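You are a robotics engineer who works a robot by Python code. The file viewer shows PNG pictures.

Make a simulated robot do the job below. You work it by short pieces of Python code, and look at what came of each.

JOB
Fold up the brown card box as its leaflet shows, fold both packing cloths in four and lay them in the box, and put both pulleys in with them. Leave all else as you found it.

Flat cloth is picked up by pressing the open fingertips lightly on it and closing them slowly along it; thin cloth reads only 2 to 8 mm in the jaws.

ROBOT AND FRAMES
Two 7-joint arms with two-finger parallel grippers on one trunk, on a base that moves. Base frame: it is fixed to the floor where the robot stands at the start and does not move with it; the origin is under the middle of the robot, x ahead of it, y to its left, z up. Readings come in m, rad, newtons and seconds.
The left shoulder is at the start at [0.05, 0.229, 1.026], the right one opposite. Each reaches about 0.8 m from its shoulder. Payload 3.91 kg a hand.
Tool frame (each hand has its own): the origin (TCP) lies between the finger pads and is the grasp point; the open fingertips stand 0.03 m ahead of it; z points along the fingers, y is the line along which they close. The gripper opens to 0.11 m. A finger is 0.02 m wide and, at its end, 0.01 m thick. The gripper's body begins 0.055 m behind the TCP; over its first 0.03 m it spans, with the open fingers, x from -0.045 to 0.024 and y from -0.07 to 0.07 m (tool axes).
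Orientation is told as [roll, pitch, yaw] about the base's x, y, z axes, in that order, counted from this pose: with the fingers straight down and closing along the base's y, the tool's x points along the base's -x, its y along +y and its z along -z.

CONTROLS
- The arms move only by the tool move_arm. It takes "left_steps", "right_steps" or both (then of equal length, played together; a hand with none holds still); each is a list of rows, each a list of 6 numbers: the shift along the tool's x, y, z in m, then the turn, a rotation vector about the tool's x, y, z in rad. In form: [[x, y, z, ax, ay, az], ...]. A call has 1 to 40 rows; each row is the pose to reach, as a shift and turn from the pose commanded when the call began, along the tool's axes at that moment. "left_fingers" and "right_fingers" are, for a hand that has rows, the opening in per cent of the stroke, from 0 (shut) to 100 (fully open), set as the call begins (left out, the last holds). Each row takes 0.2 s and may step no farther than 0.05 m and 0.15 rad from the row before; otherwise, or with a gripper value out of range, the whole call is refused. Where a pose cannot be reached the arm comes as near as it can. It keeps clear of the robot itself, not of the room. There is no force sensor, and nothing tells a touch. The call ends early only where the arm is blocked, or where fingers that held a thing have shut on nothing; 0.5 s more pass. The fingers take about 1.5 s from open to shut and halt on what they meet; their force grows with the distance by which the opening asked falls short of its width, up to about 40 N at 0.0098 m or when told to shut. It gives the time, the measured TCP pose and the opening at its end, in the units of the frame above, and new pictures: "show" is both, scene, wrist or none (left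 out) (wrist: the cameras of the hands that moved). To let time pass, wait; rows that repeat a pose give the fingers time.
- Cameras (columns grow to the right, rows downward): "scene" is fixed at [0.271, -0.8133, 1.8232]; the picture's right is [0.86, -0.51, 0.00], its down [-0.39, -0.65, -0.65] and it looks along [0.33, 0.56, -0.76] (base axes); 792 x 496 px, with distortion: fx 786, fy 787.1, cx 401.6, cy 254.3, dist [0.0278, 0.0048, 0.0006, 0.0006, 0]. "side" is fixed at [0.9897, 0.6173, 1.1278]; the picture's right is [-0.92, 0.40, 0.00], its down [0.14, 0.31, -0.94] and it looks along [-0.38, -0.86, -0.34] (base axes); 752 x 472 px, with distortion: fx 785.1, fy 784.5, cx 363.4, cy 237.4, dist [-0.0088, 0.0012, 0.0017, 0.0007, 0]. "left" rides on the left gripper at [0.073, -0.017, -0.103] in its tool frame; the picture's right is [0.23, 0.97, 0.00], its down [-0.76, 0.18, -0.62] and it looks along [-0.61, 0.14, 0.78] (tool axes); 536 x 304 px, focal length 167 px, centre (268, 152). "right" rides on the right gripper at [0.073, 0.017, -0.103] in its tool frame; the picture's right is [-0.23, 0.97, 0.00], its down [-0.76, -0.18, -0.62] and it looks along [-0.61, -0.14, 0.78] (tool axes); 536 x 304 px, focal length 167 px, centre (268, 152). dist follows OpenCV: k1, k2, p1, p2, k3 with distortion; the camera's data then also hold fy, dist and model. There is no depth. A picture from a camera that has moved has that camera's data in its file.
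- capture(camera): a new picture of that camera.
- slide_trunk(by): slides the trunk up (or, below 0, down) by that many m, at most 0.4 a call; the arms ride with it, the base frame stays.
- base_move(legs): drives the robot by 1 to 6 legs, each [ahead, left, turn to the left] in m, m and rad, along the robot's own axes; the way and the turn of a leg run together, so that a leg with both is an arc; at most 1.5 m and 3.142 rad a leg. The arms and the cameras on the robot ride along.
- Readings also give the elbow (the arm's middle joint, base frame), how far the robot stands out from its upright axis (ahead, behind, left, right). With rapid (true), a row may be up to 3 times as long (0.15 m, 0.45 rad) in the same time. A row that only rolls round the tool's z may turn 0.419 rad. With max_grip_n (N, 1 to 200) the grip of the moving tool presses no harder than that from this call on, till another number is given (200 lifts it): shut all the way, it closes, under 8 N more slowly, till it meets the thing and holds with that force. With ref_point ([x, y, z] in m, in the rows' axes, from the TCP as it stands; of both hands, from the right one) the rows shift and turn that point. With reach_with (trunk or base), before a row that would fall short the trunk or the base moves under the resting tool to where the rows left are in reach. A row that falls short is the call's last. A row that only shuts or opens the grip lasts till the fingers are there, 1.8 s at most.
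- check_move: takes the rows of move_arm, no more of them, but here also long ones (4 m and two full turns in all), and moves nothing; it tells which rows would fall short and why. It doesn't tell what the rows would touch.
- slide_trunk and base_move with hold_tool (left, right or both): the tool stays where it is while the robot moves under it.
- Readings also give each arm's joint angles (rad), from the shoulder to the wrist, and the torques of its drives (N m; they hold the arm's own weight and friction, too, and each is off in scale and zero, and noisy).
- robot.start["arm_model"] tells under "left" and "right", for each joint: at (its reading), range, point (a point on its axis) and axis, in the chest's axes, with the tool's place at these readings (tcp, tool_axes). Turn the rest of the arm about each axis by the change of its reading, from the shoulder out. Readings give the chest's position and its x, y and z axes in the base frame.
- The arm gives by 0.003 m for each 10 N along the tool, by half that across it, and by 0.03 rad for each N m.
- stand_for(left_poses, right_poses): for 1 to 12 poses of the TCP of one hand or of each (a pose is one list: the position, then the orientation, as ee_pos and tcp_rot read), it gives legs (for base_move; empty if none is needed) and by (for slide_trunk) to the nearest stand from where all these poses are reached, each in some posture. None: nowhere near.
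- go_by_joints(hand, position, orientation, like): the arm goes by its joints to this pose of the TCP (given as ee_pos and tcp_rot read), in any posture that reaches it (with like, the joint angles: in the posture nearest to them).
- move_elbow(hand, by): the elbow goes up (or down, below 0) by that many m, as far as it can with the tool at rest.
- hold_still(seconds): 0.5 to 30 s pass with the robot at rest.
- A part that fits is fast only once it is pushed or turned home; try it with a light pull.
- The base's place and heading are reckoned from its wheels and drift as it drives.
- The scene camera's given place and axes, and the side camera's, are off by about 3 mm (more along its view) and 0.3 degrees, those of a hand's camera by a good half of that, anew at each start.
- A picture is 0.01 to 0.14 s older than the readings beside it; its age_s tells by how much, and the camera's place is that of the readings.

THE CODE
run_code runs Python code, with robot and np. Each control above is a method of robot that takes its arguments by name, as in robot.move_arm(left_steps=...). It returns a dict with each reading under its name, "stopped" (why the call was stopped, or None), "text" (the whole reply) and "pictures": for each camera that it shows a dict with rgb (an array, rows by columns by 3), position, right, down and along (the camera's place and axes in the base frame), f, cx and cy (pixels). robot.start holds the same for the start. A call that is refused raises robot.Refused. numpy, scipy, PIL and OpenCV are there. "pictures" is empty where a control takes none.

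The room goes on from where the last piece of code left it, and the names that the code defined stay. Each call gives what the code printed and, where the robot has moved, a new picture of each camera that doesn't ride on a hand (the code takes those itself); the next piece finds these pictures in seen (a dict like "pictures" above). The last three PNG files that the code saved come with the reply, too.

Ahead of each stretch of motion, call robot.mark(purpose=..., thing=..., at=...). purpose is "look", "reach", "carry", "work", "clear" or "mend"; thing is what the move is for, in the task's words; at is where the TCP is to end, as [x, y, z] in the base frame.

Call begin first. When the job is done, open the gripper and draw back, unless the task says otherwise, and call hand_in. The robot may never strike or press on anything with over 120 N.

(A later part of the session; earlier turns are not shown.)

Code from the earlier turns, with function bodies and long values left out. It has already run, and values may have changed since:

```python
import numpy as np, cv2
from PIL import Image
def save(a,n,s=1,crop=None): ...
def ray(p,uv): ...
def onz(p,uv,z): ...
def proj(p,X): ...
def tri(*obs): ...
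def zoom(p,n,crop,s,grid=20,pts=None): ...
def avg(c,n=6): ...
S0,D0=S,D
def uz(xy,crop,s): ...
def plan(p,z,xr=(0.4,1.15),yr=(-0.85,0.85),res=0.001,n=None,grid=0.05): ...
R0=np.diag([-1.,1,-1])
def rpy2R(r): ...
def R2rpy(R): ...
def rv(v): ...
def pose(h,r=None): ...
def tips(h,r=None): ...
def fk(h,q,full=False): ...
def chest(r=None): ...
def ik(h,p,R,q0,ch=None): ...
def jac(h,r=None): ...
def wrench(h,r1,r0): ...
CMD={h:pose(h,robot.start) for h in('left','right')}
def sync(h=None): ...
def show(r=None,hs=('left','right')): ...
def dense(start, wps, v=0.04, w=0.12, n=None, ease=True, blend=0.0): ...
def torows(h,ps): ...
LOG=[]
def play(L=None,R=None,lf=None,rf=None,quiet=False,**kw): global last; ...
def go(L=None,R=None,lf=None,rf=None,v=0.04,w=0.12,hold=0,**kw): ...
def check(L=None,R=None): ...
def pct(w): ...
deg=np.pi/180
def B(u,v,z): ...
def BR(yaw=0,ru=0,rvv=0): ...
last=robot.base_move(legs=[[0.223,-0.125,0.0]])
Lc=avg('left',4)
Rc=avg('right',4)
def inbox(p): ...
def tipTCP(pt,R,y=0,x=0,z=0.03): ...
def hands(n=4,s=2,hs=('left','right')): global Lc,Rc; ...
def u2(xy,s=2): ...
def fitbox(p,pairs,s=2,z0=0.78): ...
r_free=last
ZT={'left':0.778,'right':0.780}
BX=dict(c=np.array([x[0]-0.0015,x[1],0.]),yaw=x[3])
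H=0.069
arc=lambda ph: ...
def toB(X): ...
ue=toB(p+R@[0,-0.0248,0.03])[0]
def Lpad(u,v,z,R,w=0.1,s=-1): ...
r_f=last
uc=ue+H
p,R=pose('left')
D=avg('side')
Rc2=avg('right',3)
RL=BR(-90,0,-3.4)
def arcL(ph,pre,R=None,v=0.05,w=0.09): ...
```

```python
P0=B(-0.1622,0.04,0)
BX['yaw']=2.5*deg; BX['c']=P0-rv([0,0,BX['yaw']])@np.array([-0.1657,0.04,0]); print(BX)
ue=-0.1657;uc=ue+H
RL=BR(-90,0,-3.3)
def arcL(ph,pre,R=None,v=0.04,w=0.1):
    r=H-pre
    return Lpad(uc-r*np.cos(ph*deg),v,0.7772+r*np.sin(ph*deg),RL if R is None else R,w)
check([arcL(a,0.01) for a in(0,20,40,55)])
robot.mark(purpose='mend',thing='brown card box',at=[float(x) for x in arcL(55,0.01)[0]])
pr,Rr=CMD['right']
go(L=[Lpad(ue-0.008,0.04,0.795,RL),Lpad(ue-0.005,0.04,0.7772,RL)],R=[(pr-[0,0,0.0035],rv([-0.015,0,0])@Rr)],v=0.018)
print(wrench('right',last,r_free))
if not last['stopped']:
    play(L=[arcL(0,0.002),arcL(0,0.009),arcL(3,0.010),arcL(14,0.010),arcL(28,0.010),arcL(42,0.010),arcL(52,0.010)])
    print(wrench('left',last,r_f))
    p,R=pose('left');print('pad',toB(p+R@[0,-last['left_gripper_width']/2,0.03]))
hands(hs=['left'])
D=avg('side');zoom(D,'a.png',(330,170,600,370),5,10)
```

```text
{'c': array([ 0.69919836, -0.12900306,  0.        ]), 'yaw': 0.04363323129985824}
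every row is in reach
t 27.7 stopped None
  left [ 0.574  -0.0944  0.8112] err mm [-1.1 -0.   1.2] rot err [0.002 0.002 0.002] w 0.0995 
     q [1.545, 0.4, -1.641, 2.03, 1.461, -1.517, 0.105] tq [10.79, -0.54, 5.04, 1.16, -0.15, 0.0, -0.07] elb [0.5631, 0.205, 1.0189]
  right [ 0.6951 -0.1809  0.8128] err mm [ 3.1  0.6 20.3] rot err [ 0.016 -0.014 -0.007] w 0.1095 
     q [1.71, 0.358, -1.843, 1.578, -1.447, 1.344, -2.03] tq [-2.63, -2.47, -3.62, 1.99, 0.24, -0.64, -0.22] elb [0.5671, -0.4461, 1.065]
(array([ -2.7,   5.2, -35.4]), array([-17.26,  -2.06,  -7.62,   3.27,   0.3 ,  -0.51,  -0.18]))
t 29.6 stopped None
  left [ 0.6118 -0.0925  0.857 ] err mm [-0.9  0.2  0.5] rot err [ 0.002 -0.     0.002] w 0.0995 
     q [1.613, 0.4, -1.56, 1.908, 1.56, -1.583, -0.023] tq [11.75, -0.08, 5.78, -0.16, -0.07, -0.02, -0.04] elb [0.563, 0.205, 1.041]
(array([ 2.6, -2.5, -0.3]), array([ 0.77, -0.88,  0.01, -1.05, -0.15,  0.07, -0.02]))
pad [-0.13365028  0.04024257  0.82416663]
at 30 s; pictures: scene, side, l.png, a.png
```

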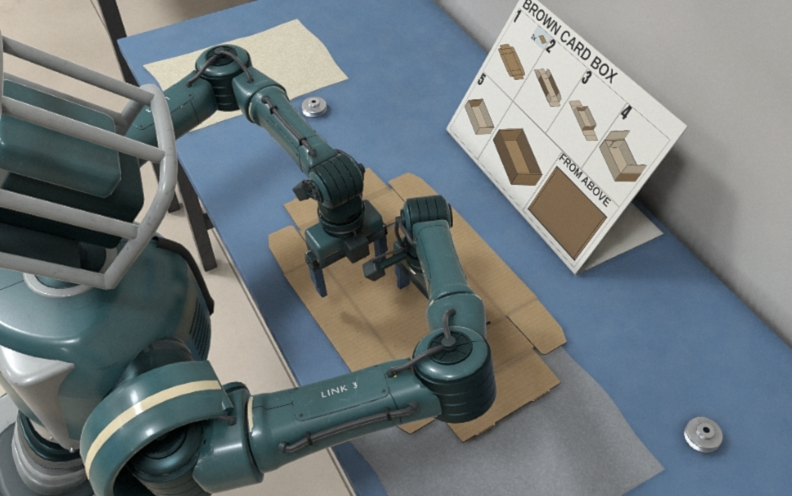

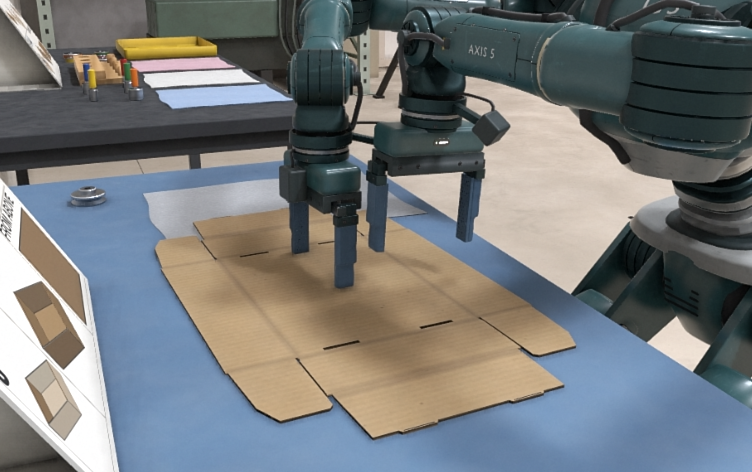

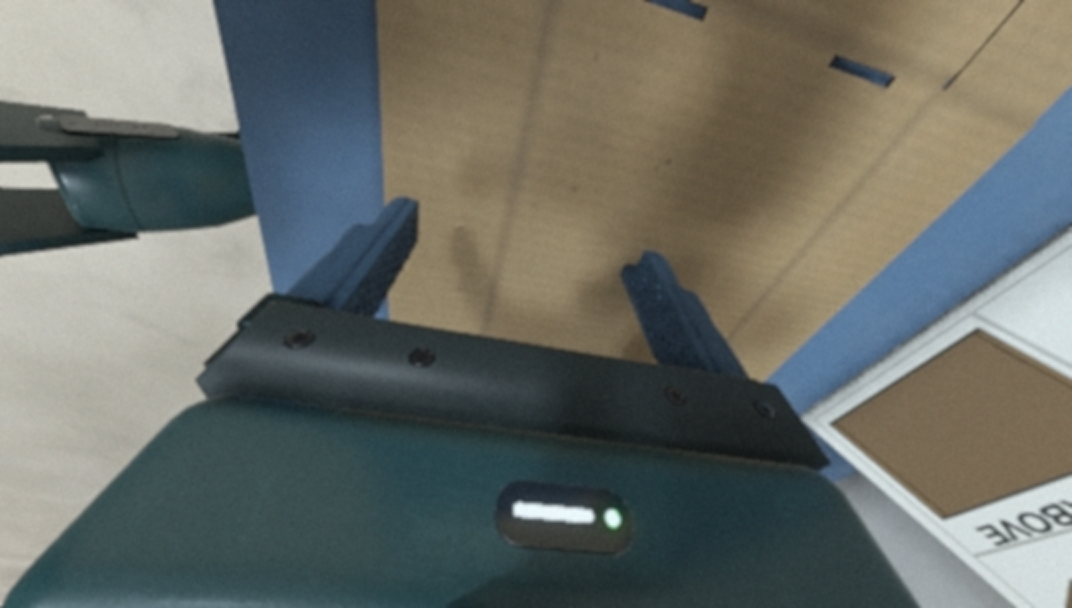

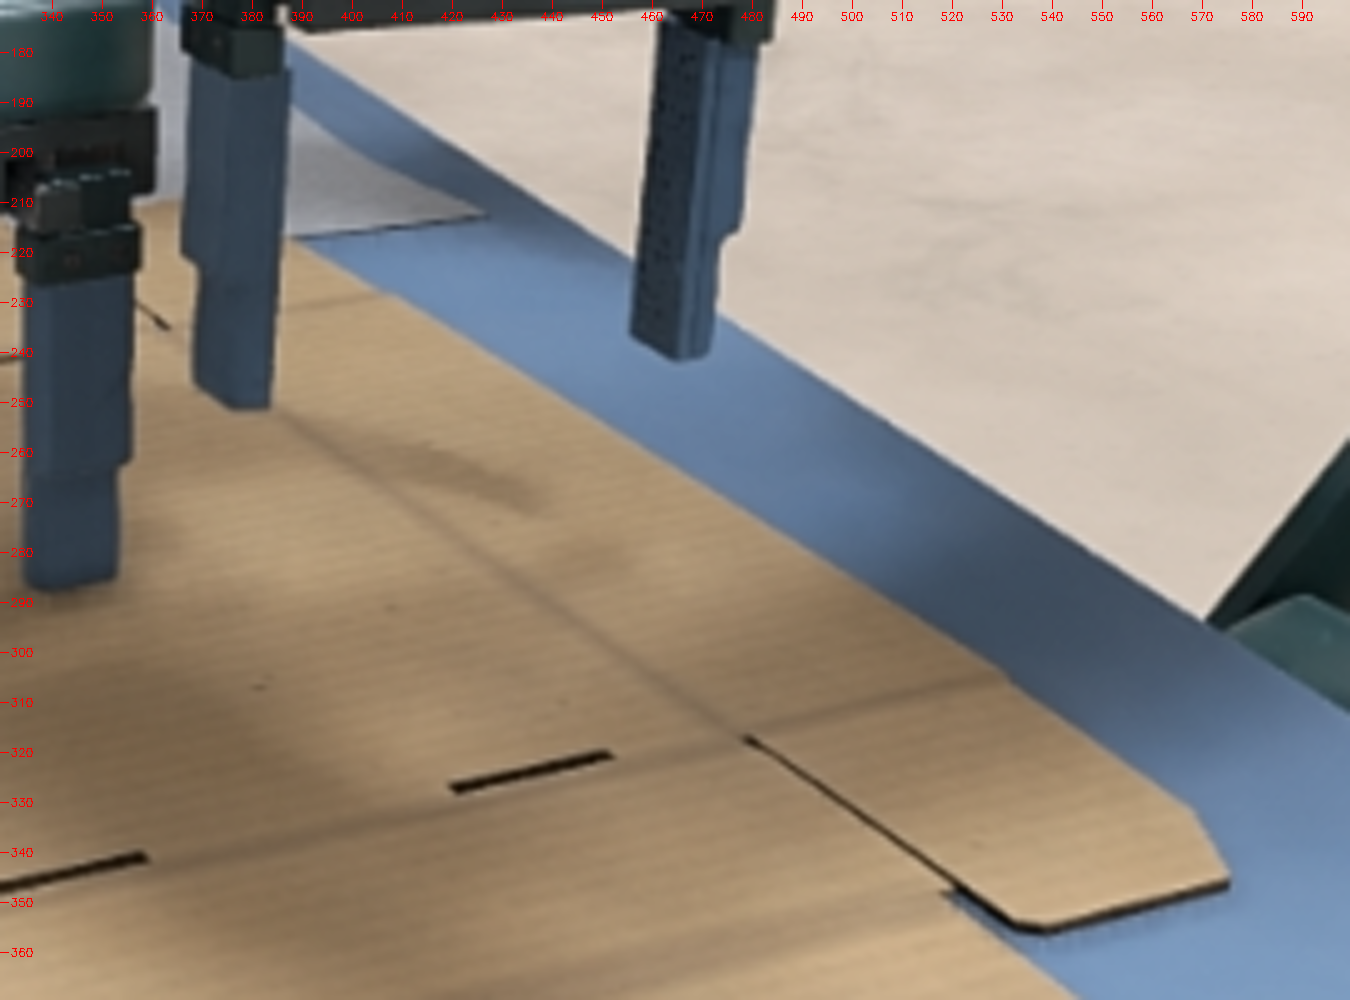

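```python
robot.mark(purpose='mend',thing='brown card box',at=[0.57,-0.07,0.8128])
pr,Rr=pose('right')
go(R=[(np.array([pr[0]-0.001,pr[1],0.8073]),rv([0,0,4.7*deg])@R0)],v=0.008)
cm={h:CMD[h] for h in CMD};b0=np.array(last['robot x, y, heading'])
last=robot.base_move(legs=[[-0.125,0.11,0.0]]);print(last['text'])
hands()
```

```text
t 30.3 stopped None
  right [ 0.696  -0.1802  0.8128] err mm [1.4 0.3 5.5] rot err [ 0.002 -0.003 -0.002] w 0.1095 
     q [1.712, 0.356, -1.838, 1.573, -1.438, 1.353, -2.033] tq [10.67, -0.85, 2.22, 0.27, 0.17, 0.04, 0.01] elb [0.5679, -0.4458, 1.0638]
t: 32.0
left_ee_pos: [0.4863, 0.019, 0.8562]
left_tcp_rot: [0.057, 0.002, -1.522]
left_gripper_width: 0.0995
left_joint angles: [1.613, 0.4, -1.56, 1.906, 1.56, -1.583, -0.023]
left_joint torques: [11.47, -0.04, 5.82, 0.19, 0.14, -0.13, -0.07]
left_elbow: [0.435, 0.3161, 1.0409]
right_ee_pos: [0.5669, -0.0676, 0.8129]
right_tcp_rot: [0.002, 0.0, 0.08]
right_gripper_width: 0.1099
right_joint angles: [1.71, 0.354, -1.84, 1.576, -1.436, 1.353, -2.026]
right_joint torques: [10.82, 0.41, 1.8, -1.17, -0.49, -0.07, -0.16]
right_elbow: [0.4419, -0.3338, 1.0648]
trunk travel left (down, up): [-0.248, 0.255]
robot x, y, heading: [0.0967, -0.019, 0.008]
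stands out: [0.52, 0.3, 0.38, 0.38]
chest position: [0.0936, -0.0175, 1.0282]
chest axes: [[1.0, 0.0072, 0.0009], [-0.0072, 1.0, -0.0001], [-0.0009, 0.0001, 1.0]]
at 32 s; pictures: scene, side, l.png, r.png
```

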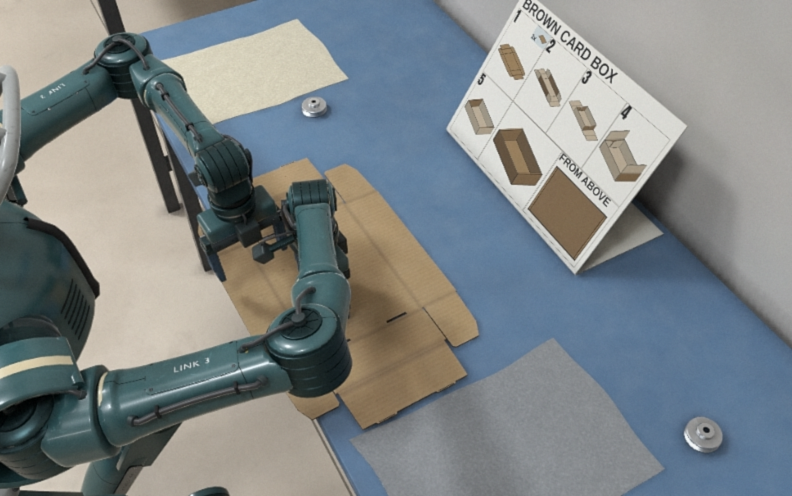

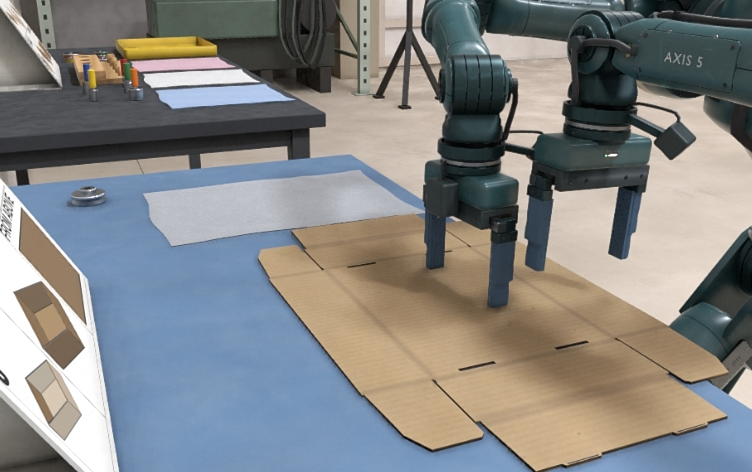

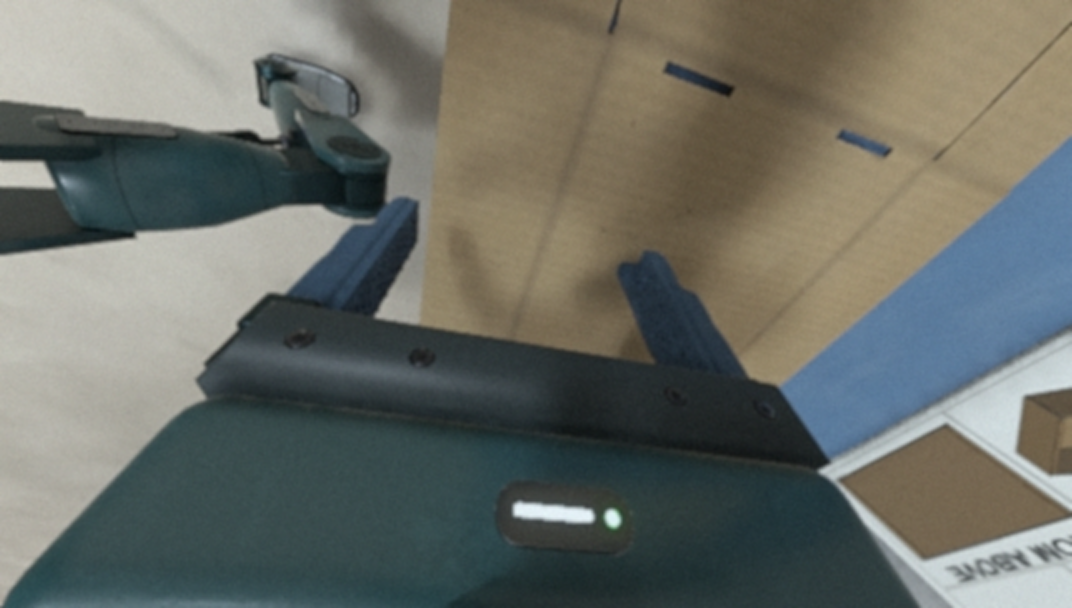

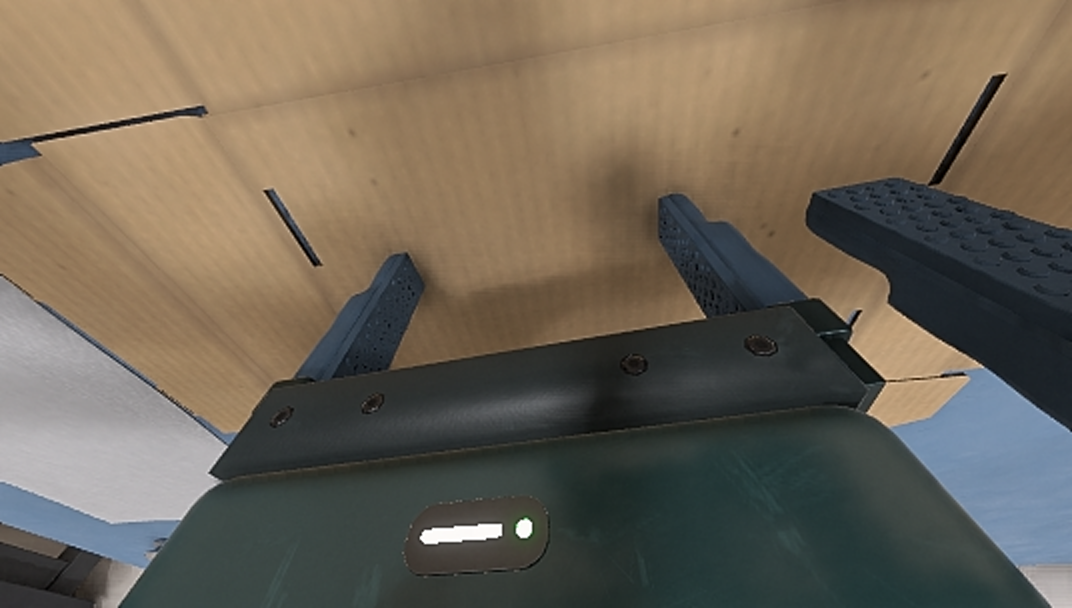

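```python
x=fitbox(Lc,[((-.07,.133),(666,68)),((-.034,.133),(732,91)),((.034,.133),(839,134)),((.07,.133),(889,153)),((-.0985,.136),(611,32)),((.099,.136),(935,159))])
x2=fitbox(Rc,[((-.07,-.133),(268,190)),((-.034,-.133),(318,265)),((-.07,.133),(999,74)),((-.034,.133),(934,184)),((-.0985,-.136),(205,111)),((.099,.136),(884,381))])
S=avg('scene');D=avg('side')
plan(S,0.782,(0.38,0.9),(-0.45,0.45),0.001,'a.png');plan(D,0.786,(0.38,0.9),(-0.45,0.45),0.001,'b.png');
for uv in [(313,420),(358,494),(200,215),(130,90)]: print(onz(S0,uv,0.781).round(4))
for uv in [(353,156),(692,370)]: print(onz(D0,uv,0.7845).round(4))
```

```text
[ 0.5985 -0.0369  0.7777] yaw -0.27 res [-0.2 -1.3 -0.2 -0.1  0.6 -0.6  0.7 -0.4  0.   1.3 -0.9  1.1]
[ 0.595  -0.0371  0.7827] yaw 0.73 res [  1.2   2.4   1.1   2.1   5.8  -4.6   5.6  -3.9   2.6   3.3 -28.6   2.6]
[ 0.4503 -0.2593  0.781 ]
[ 0.4526 -0.3927  0.781 ]
[0.4609 0.2171 0.781 ]
[0.469 0.633 0.781]
[ 0.4481 -0.6675  0.7845]
[0.4799 0.1737 0.7845]
at 32 s; pictures: a.png, b.png
```

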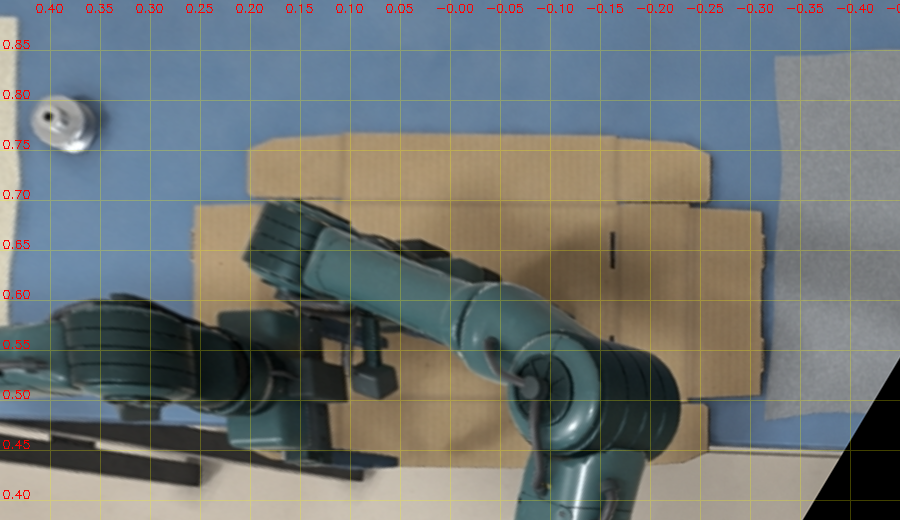

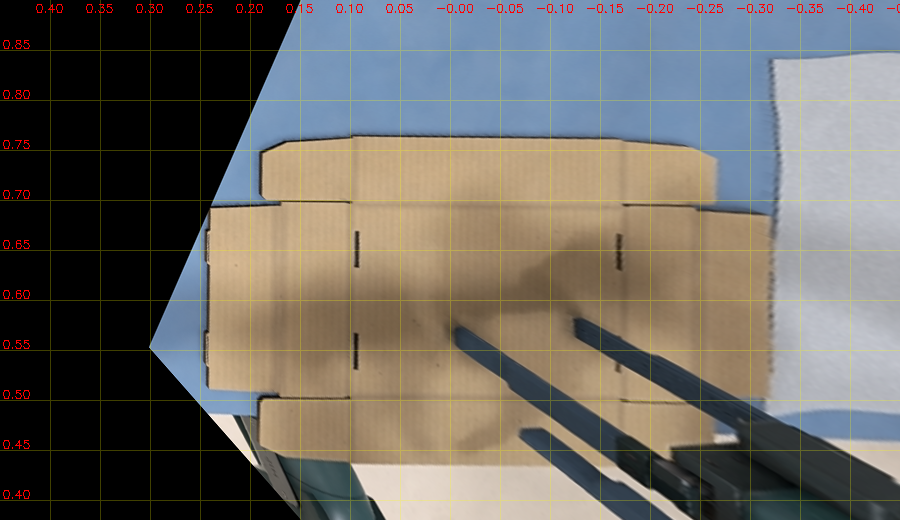

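```python
def carry_cmd(r_old,r_new):
    c0,A0=chest(r_old);c1,A1=chest(r_new)
    a=np.arctan2(A1[1,0],A1[0,0])-np.arctan2(A0[1,0],A0[0,0]);Q=rv([0,0,a])
    for h in CMD:
        p,R=CMD[h];q=Q@(p-c0)+c1;q[2]=p[2];CMD[h]=(q,Q@R)
carry_cmd(LOG[-1],last);show()
BX=dict(c=np.array([0.5985,-0.037,0.]),yaw=-0.4*deg)
A_=0.0965
def wallT(ph,th=30,off=0,s=None,r=0.05):
    # pad tip (outward distance negative, height) for a wall at angle ph
    f=ph*deg;d=np.array([np.sin(th*deg),-np.cos(th*deg)]);n=np.array([-np.sin(f),-np.cos(f)])
    if ph<=90-th:
        s=np.interp(ph,[0,90-th],[0.033,H-r]) if s is None else s
        T=H*np.array([-np.cos(f),np.sin(f)])+0.00125*n+s*d
    else: T=r*np.array([-np.cos(f),np.sin(f)])+0.00125*n
    return T-off*np.array([np.cos(th*deg),np.sin(th*deg)])
def nearL(ph,v=0.10,th=30,w=0.11,**k):
    T=wallT(ph,th,**k);return Lpad(-A_+T[0],v,ZT['left']+0.00125+T[1],BR(-90,0,-th),w)
wp=[nearL(0,off=0.01,s=-0.02),nearL(0,off=0.007)]
check(wp+[nearL(a) for a in(0,30,60,90,125)])
robot.mark(purpose='reach',thing='brown card box',at=[float(x) for x in wp[-1][0]])
pr,Rr=CMD['right']
go(L=wp,R=[(np.array([pr[0]-0.001,pr[1],0.799]),Rr)],lf=100,v=0.025,w=0.1)
r_f=last
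robot.mark(purpose='work',thing='brown card box',at=[float(x) for x in nearL(16)[0]])
play(L=[nearL(a) for a in(0,5,11,16)])
print(wrench('left',last,r_f))
hands(hs=['left'])
```

```text
t 32.0 stopped None
  left [0.4863 0.019  0.8562] err mm [ 0.5  0.3 -0.3] rot err [0.002 0.001 0.003] w 0.0995 
     q [1.613, 0.4, -1.56, 1.906, 1.56, -1.583, -0.023] tq [11.47, -0.04, 5.82, 0.19, 0.14, -0.13, -0.07] elb [0.435, 0.3161, 1.0409]
  right [ 0.5669 -0.0676  0.8129] err mm [-1.   1.2  5.6] rot err [ 0.002  0.    -0.005] w 0.1099 
     q [1.71, 0.354, -1.84, 1.576, -1.436, 1.353, -2.026] tq [10.82, 0.41, 1.8, -1.17, -0.49, -0.07, -0.16] elb [0.4419, -0.3338, 1.0648]
every row is in reach
t 34.9 stopped None
  left [0.4764 0.0636 0.8   ] err mm [-0.4 -0.3  0.6] rot err [-0.002 -0.001  0.002] w 0.1095 
     q [1.569, 0.543, -1.819, 2.29, 0.888, -1.497, 0.248] tq [10.52, -0.13, 5.36, 0.91, -0.35, -0.25, -0.02] elb [0.417, 0.357, 1.022]
  right [ 0.5668 -0.0675  0.8128] err mm [-0.1  1.3 13.8] rot err [ 0.002 -0.004 -0.005] w 0.1099 
     q [1.71, 0.356, -1.838, 1.576, -1.44, 1.353, -2.025] tq [7.31, -2.0, 0.74, 0.27, 0.1, -1.1, -0.02] elb [0.442, -0.3341, 1.0639]
t 36.2 stopped None
  left [0.4832 0.0639 0.8247] err mm [-0.1  0.1 -0.5] rot err [-0.    -0.003  0.001] w 0.1099 
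     q [1.614, 0.553, -1.765, 2.286, 0.967, -1.513, 0.208] tq [12.33, 1.11, 7.07, 0.21, -1.09, -0.35, 0.0] elb [0.415, 0.3601, 1.036]
(array([2.1, 1.5, 4.8]), array([ 1.81,  1.24,  1.71, -0.7 , -0.74, -0.1 ,  0.02]))
at 36 s; pictures: scene, side, l.png
```

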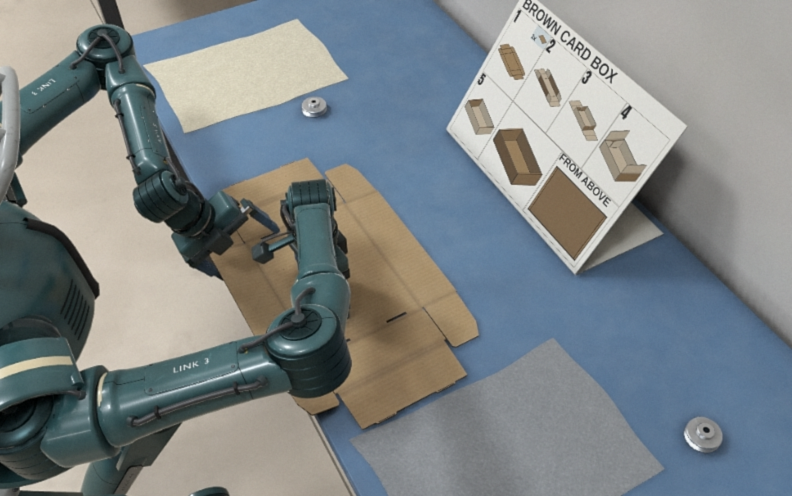

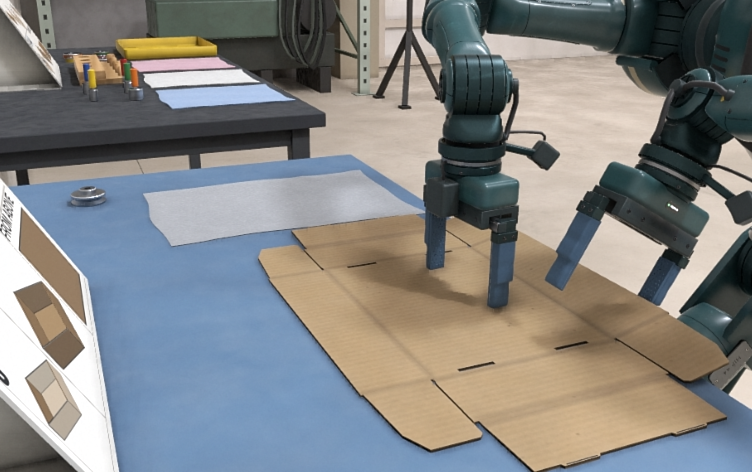

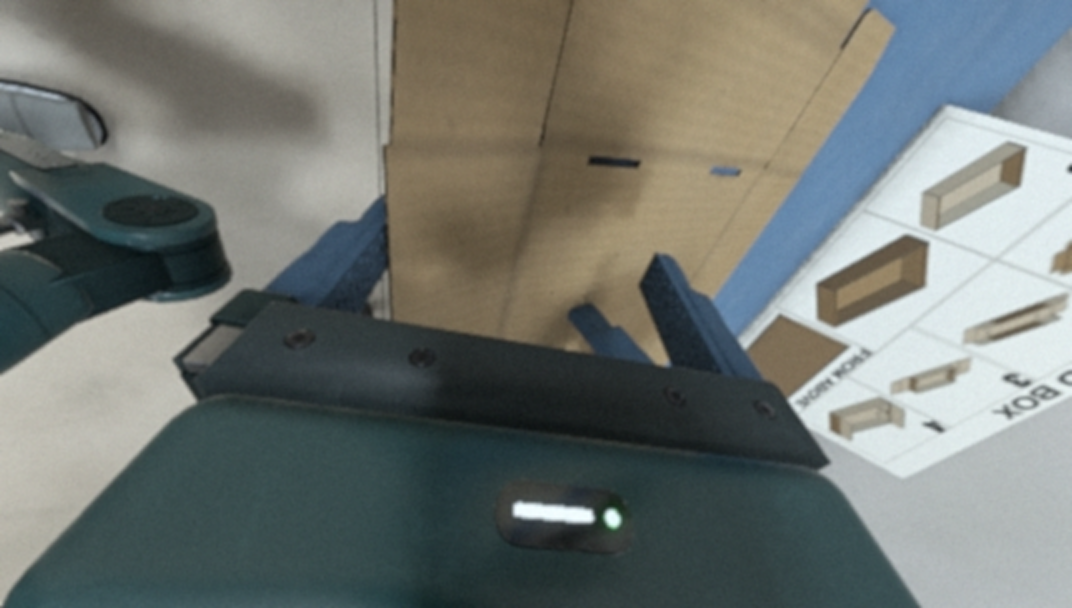

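```python
robot.mark(purpose='work',thing='brown card box',at=[float(x) for x in nearL(115)[0]])
play(L=[nearL(a) for a in(24,36,48,60,72,84,96,107,115)])
print(wrench('left',last,r_f))
D1=avg('side',3);L1=avg('left',3)
play(L=[nearL(a) for a in(105,90,75,65)])
print(wrench('left',last,r_f))
hands(hs=['left']);D=avg('side',3)
save(np.hstack([D1['rgb'][150:472,380:],D['rgb'][150:472,380:]]),'a.png',2)
```

```text
t 38.4 stopped None
  left [0.5547 0.0636 0.8806] err mm [-0.6  0.3  2. ] rot err [ 0.002  0.007 -0.   ] w 0.1099 
     q [1.705, 0.553, -1.663, 2.044, 1.147, -1.461, -0.056] tq [11.37, 0.69, 6.12, -0.97, -1.37, 0.56, 0.15] elb [0.414, 0.3601, 1.0651]
(array([ 7. , -1.4, -0.2]), array([ 0.85,  0.82,  0.76, -1.88, -1.02,  0.81,  0.17]))
t 39.5 stopped None
  left [0.514  0.0634 0.8786] err mm [ 0.9 -0.2  1.1] rot err [-0.001 -0.003  0.004] w 0.1099 
     q [1.703, 0.567, -1.656, 2.194, 1.127, -1.522, 0.072] tq [10.09, 0.18, 5.71, -0.04, -0.56, -0.23, -0.01] elb [0.4111, 0.3639, 1.064]
(array([ 3.1, -0.7, -1.4]), array([-0.43,  0.31,  0.35, -0.95, -0.21,  0.02,  0.01]))
at 40 s; pictures: scene, side, l.png, a.png
```

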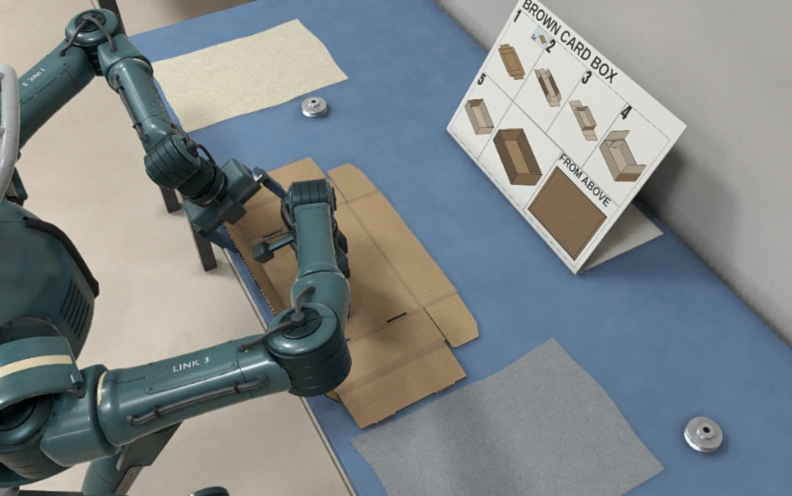

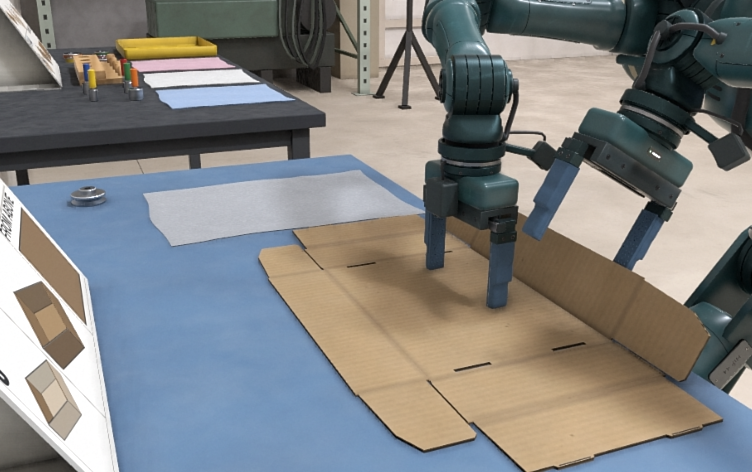

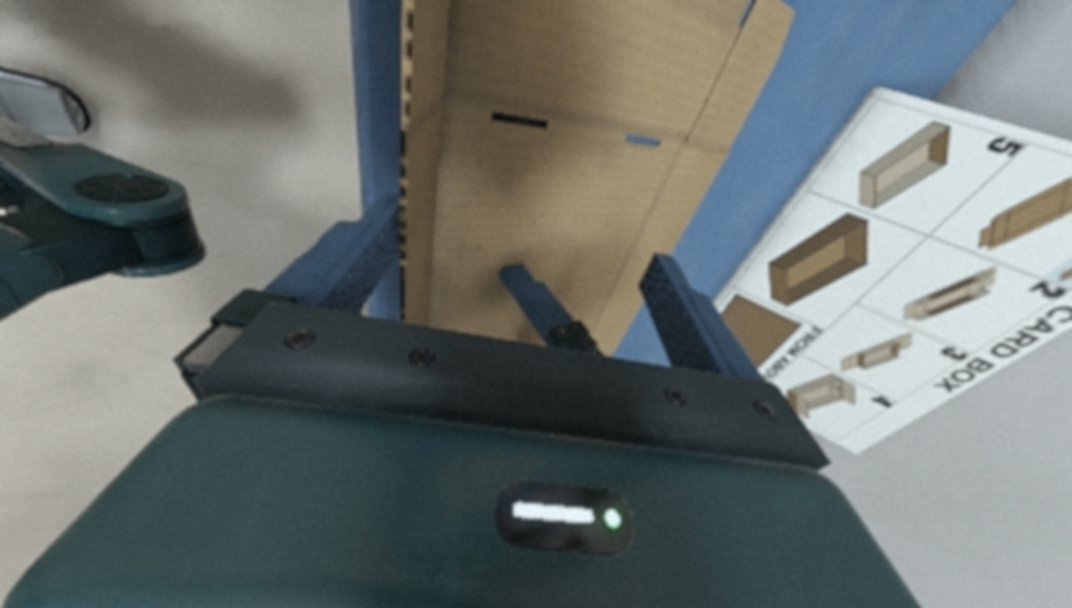

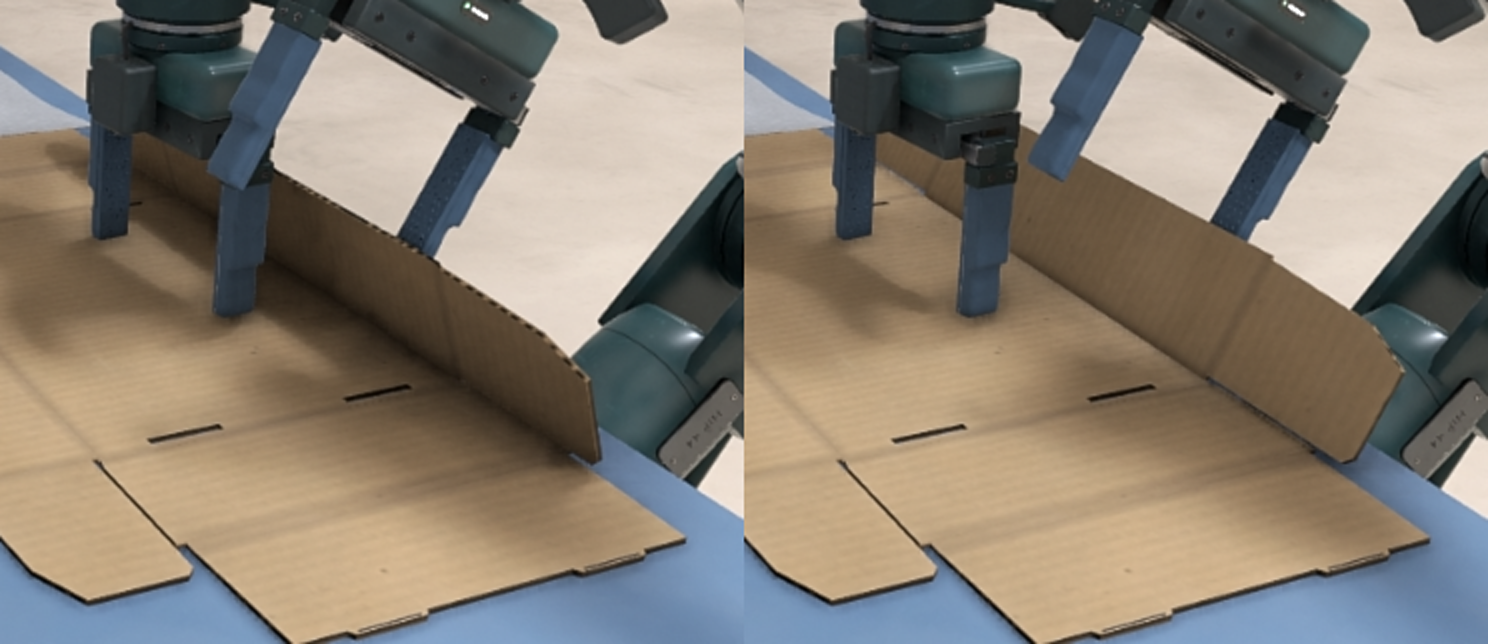

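```python
OFF={'side':np.array([0,-0.0005,-0.0045]),'scene':np.array([0.0004,-0.0078,-0.0065])}
def cam(c,n=3):
    p=avg(c,n)
    if c in OFF: p['position']=np.array(p['position'])+OFF[c]
    return p
def fixcam(p,c):
    q=dict(p);q['position']=np.array(p['position'])+OFF[c];return q
ZC=0.7815
ANG=dict(N=0,F=0,LN=0,LF=0,RN=0,RF=0,L=0,R=0,Li=0,Ri=0)
def model(a=None,bx=None,zc=None):
    a={**ANG,**(a or {})};bx=bx or BX;zc=zc or ZC;o={}
    o['floor']=np.array([[-A_,-.139,0],[A_,-.139,0],[A_,.139,0],[-A_,.139,0]])
    for s,nm in((-1,'N'),(1,'F')):
        f=a[nm]*deg;e=np.array([s*np.cos(f),0,np.sin(f)]);n=np.array([-s*np.sin(f),0,np.cos(f)]);O=np.array([s*A_,0,-0.00125])+0.00125*n
        o[nm]=np.array([O+e*r+[0,v,0] for r,v in((0,-.136),(H,-.136),(H,.136),(0,.136))])
        for t,en in((1,'L'),(-1,'R')):
            g=a[en+nm]*deg;d=np.array([0,t,0])*np.cos(g)+n*np.sin(g)
            o[en+nm]=np.array([O+[0,t*.136,0]+e*r+d*l for r,l in((.0035,0),(.0675,0),(.0625,.069),(.051,.094),(.0065,.094),(.0035,.089))])
    for t,en in((1,'L'),(-1,'R')):
        f=a[en]*deg;g=a[en+'i']*deg;dv=lambda x:np.array([0,t*np.cos(x),np.sin(x)])
        O=np.array([0,t*.139,-0.00125]);T1=O+.068*dv(f);T2=T1+.006*dv(f+g/2);T3=T2+.068*dv(f+g);U=np.array([1,0,0])
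        o[en]=np.array([O-.098*U,T1-.098*U,T1+.098*U,O+.098*U]);o[en+'i']=np.array([T2-.095*U,T3-.092*U,T3+.092*U,T2+.095*U])
        for s in(-1,1):o['s'+en+str(s)]=np.array([[s*.034,t*.133,0],[s*.07,t*.133,0]])
    Q=rv([0,0,bx['yaw']]);return {k:v@Q.T+bx['c']+[0,0,zc] for k,v in o.items()}
def overlay(p,n=None,a=None,crop=None,s=2,extra=None,keys=None,zc=None):
    h,w=p['rgb'].shape[:2];crop=crop or(0,0,w,h)
    im=cv2.resize(np.ascontiguousarray(p['rgb'][crop[1]:crop[3],crop[0]:crop[2]]),None,fx=s,fy=s,interpolation=cv2.INTER_CUBIC)
    for k,v in model(a,zc=zc).items():
        if keys and k not in keys: continue
        for i in range(len(v)):
            seg=np.linspace(v[i],v[(i+1)%len(v)],12);seg=seg[(seg-p['position'])@p['along']>0.02]
            if len(seg)>1:
                q=(proj(p,seg)-crop[:2]+.5)*s-.5;cv2.polylines(im,[np.round(q*8).astype(np.int32)],False,(255,0,0),1,cv2.LINE_AA,3)
    if extra is not None:
        for q in proj(p,extra):cv2.circle(im,tuple(int(x) for x in (q-crop[:2]+.5)*s),2,(0,255,0),-1)
    if n:Image.fromarray(im).save(n)
    return im
x=fitbox(fixcam(D,'side'),[((.07,.133),(380+(893-744)/2,150+441/2)),((.034,.133),(380+(965-744)/2,150+428/2)),((-.034,.133),(380+(1089-744)/2,150+399/2)),((-.07,.133),(380+(1154-744)/2,150+387/2)),((.099,.136),(380+(840-744)/2,150+461/2)),((-.092,.281),(380+(1428-744)/2,150+539/2)),((.07,-.133),(347,267)),((.034,-.133),(374,263))],s=1)
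BX=dict(c=np.array([0.6012,-0.037,0.]),yaw=-1.2*deg)
overlay(fixcam(D1,'side'),'a.png',dict(N=105),(240,190,752,472),3);overlay(fixcam(D,'side'),'b.png',dict(N=62),(240,190,752,472),3,tips('left'));
overlay(Lc,'c.png',dict(N=62),(130,0,430,200),4,zc=0.778);
```

```text
[ 0.5948 -0.0473  0.7749] yaw -1.33 res [ 0.3  0.8 -0.6 -0.2  0.4  0.9 -0.4  0.1 -0.9 -1.3  0.7 -1.  -0.2  0.7
  0.7  0.5]
at 40 s; pictures: a.png, b.png, c.png
```

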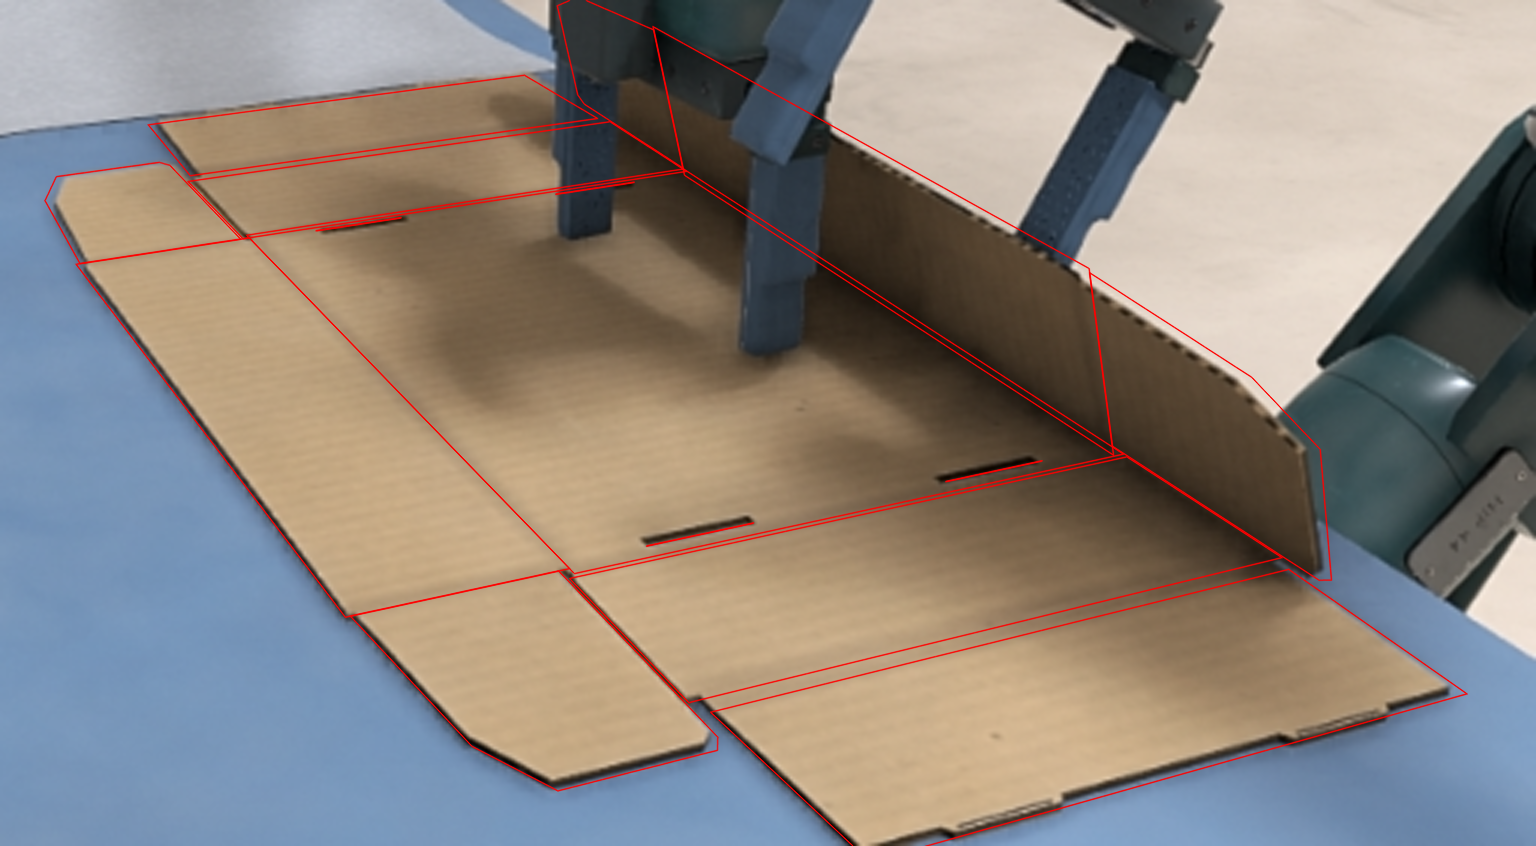

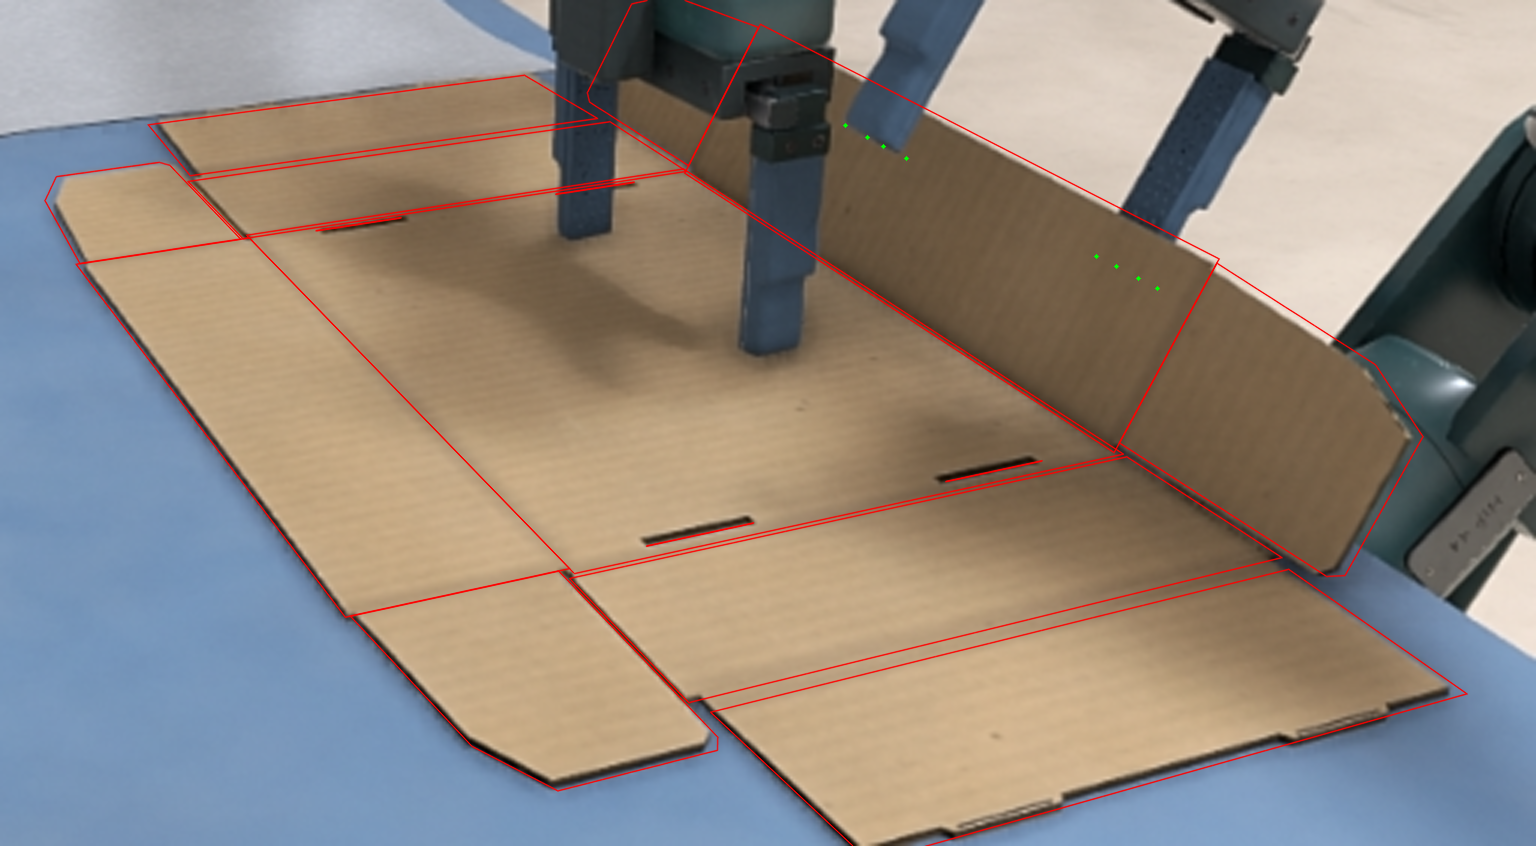

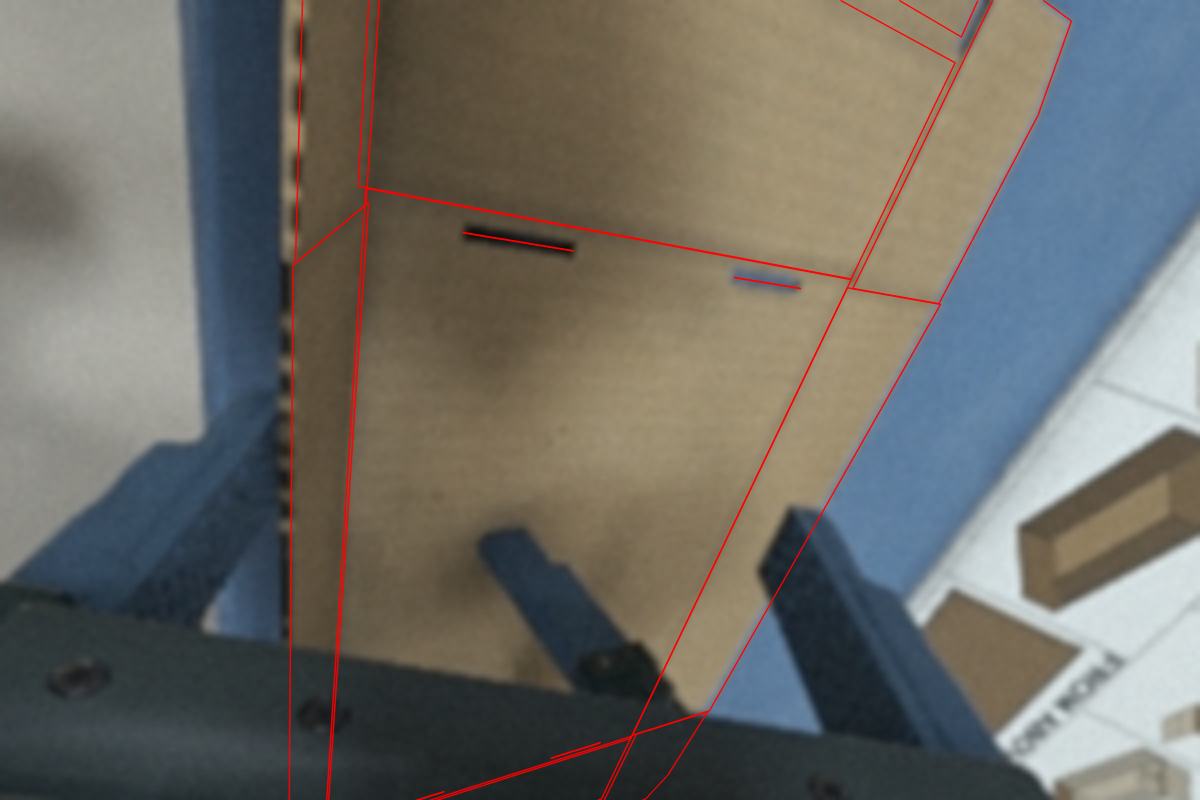

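```python
robot.mark(purpose='work',thing='brown card box',at=[float(x) for x in nearL(30)[0]])
pr=pose('right')[0];Rh=BR(0);ph_=B(0.008,-0.035,0)
Lp=[nearL(a,s=0.02) for a in(55,45,36,30,30,30)]
Rp=[(np.r_[pr[:2],0.808],CMD['right'][1]),(np.r_[pr[:2]*.8+ph_[:2]*.2,0.819],CMD['right'][1]),(np.r_[pr[:2]*.25+ph_[:2]*.75,0.820],Rh),(np.r_[ph_[:2],0.816],Rh),(np.r_[ph_[:2],0.806],Rh),(np.r_[ph_[:2],0.799],Rh)]
play(L=Lp,R=Rp)
D=cam('side');hands(hs=['left'])
overlay(D,'a.png',dict(N=40),(240,190,752,472),3,tips('left'));
```

```text
t 41.1 stopped None
  left [0.4892 0.0645 0.8495] err mm [ 0.1 -0.9  0.7] rot err [0.    0.001 0.004] w 0.1095 
     q [1.646, 0.571, -1.707, 2.276, 1.038, -1.525, 0.148] tq [10.26, 0.18, 5.28, 0.7, -0.3, -0.22, 0.02] elb [0.4119, 0.3649, 1.0479]
  right [ 0.6076 -0.071   0.8125] err mm [-0.9  1.2 13.5] rot err [ 0.001 -0.002 -0.   ] w 0.1099 
     q [1.681, 0.304, -1.826, 1.382, -1.424, 1.372, -2.063] tq [9.28, -1.35, 1.43, -0.33, -0.03, -1.01, -0.05] elb [0.446, -0.318, 1.058]
at 41 s; pictures: scene, side, l.png, a.png
```

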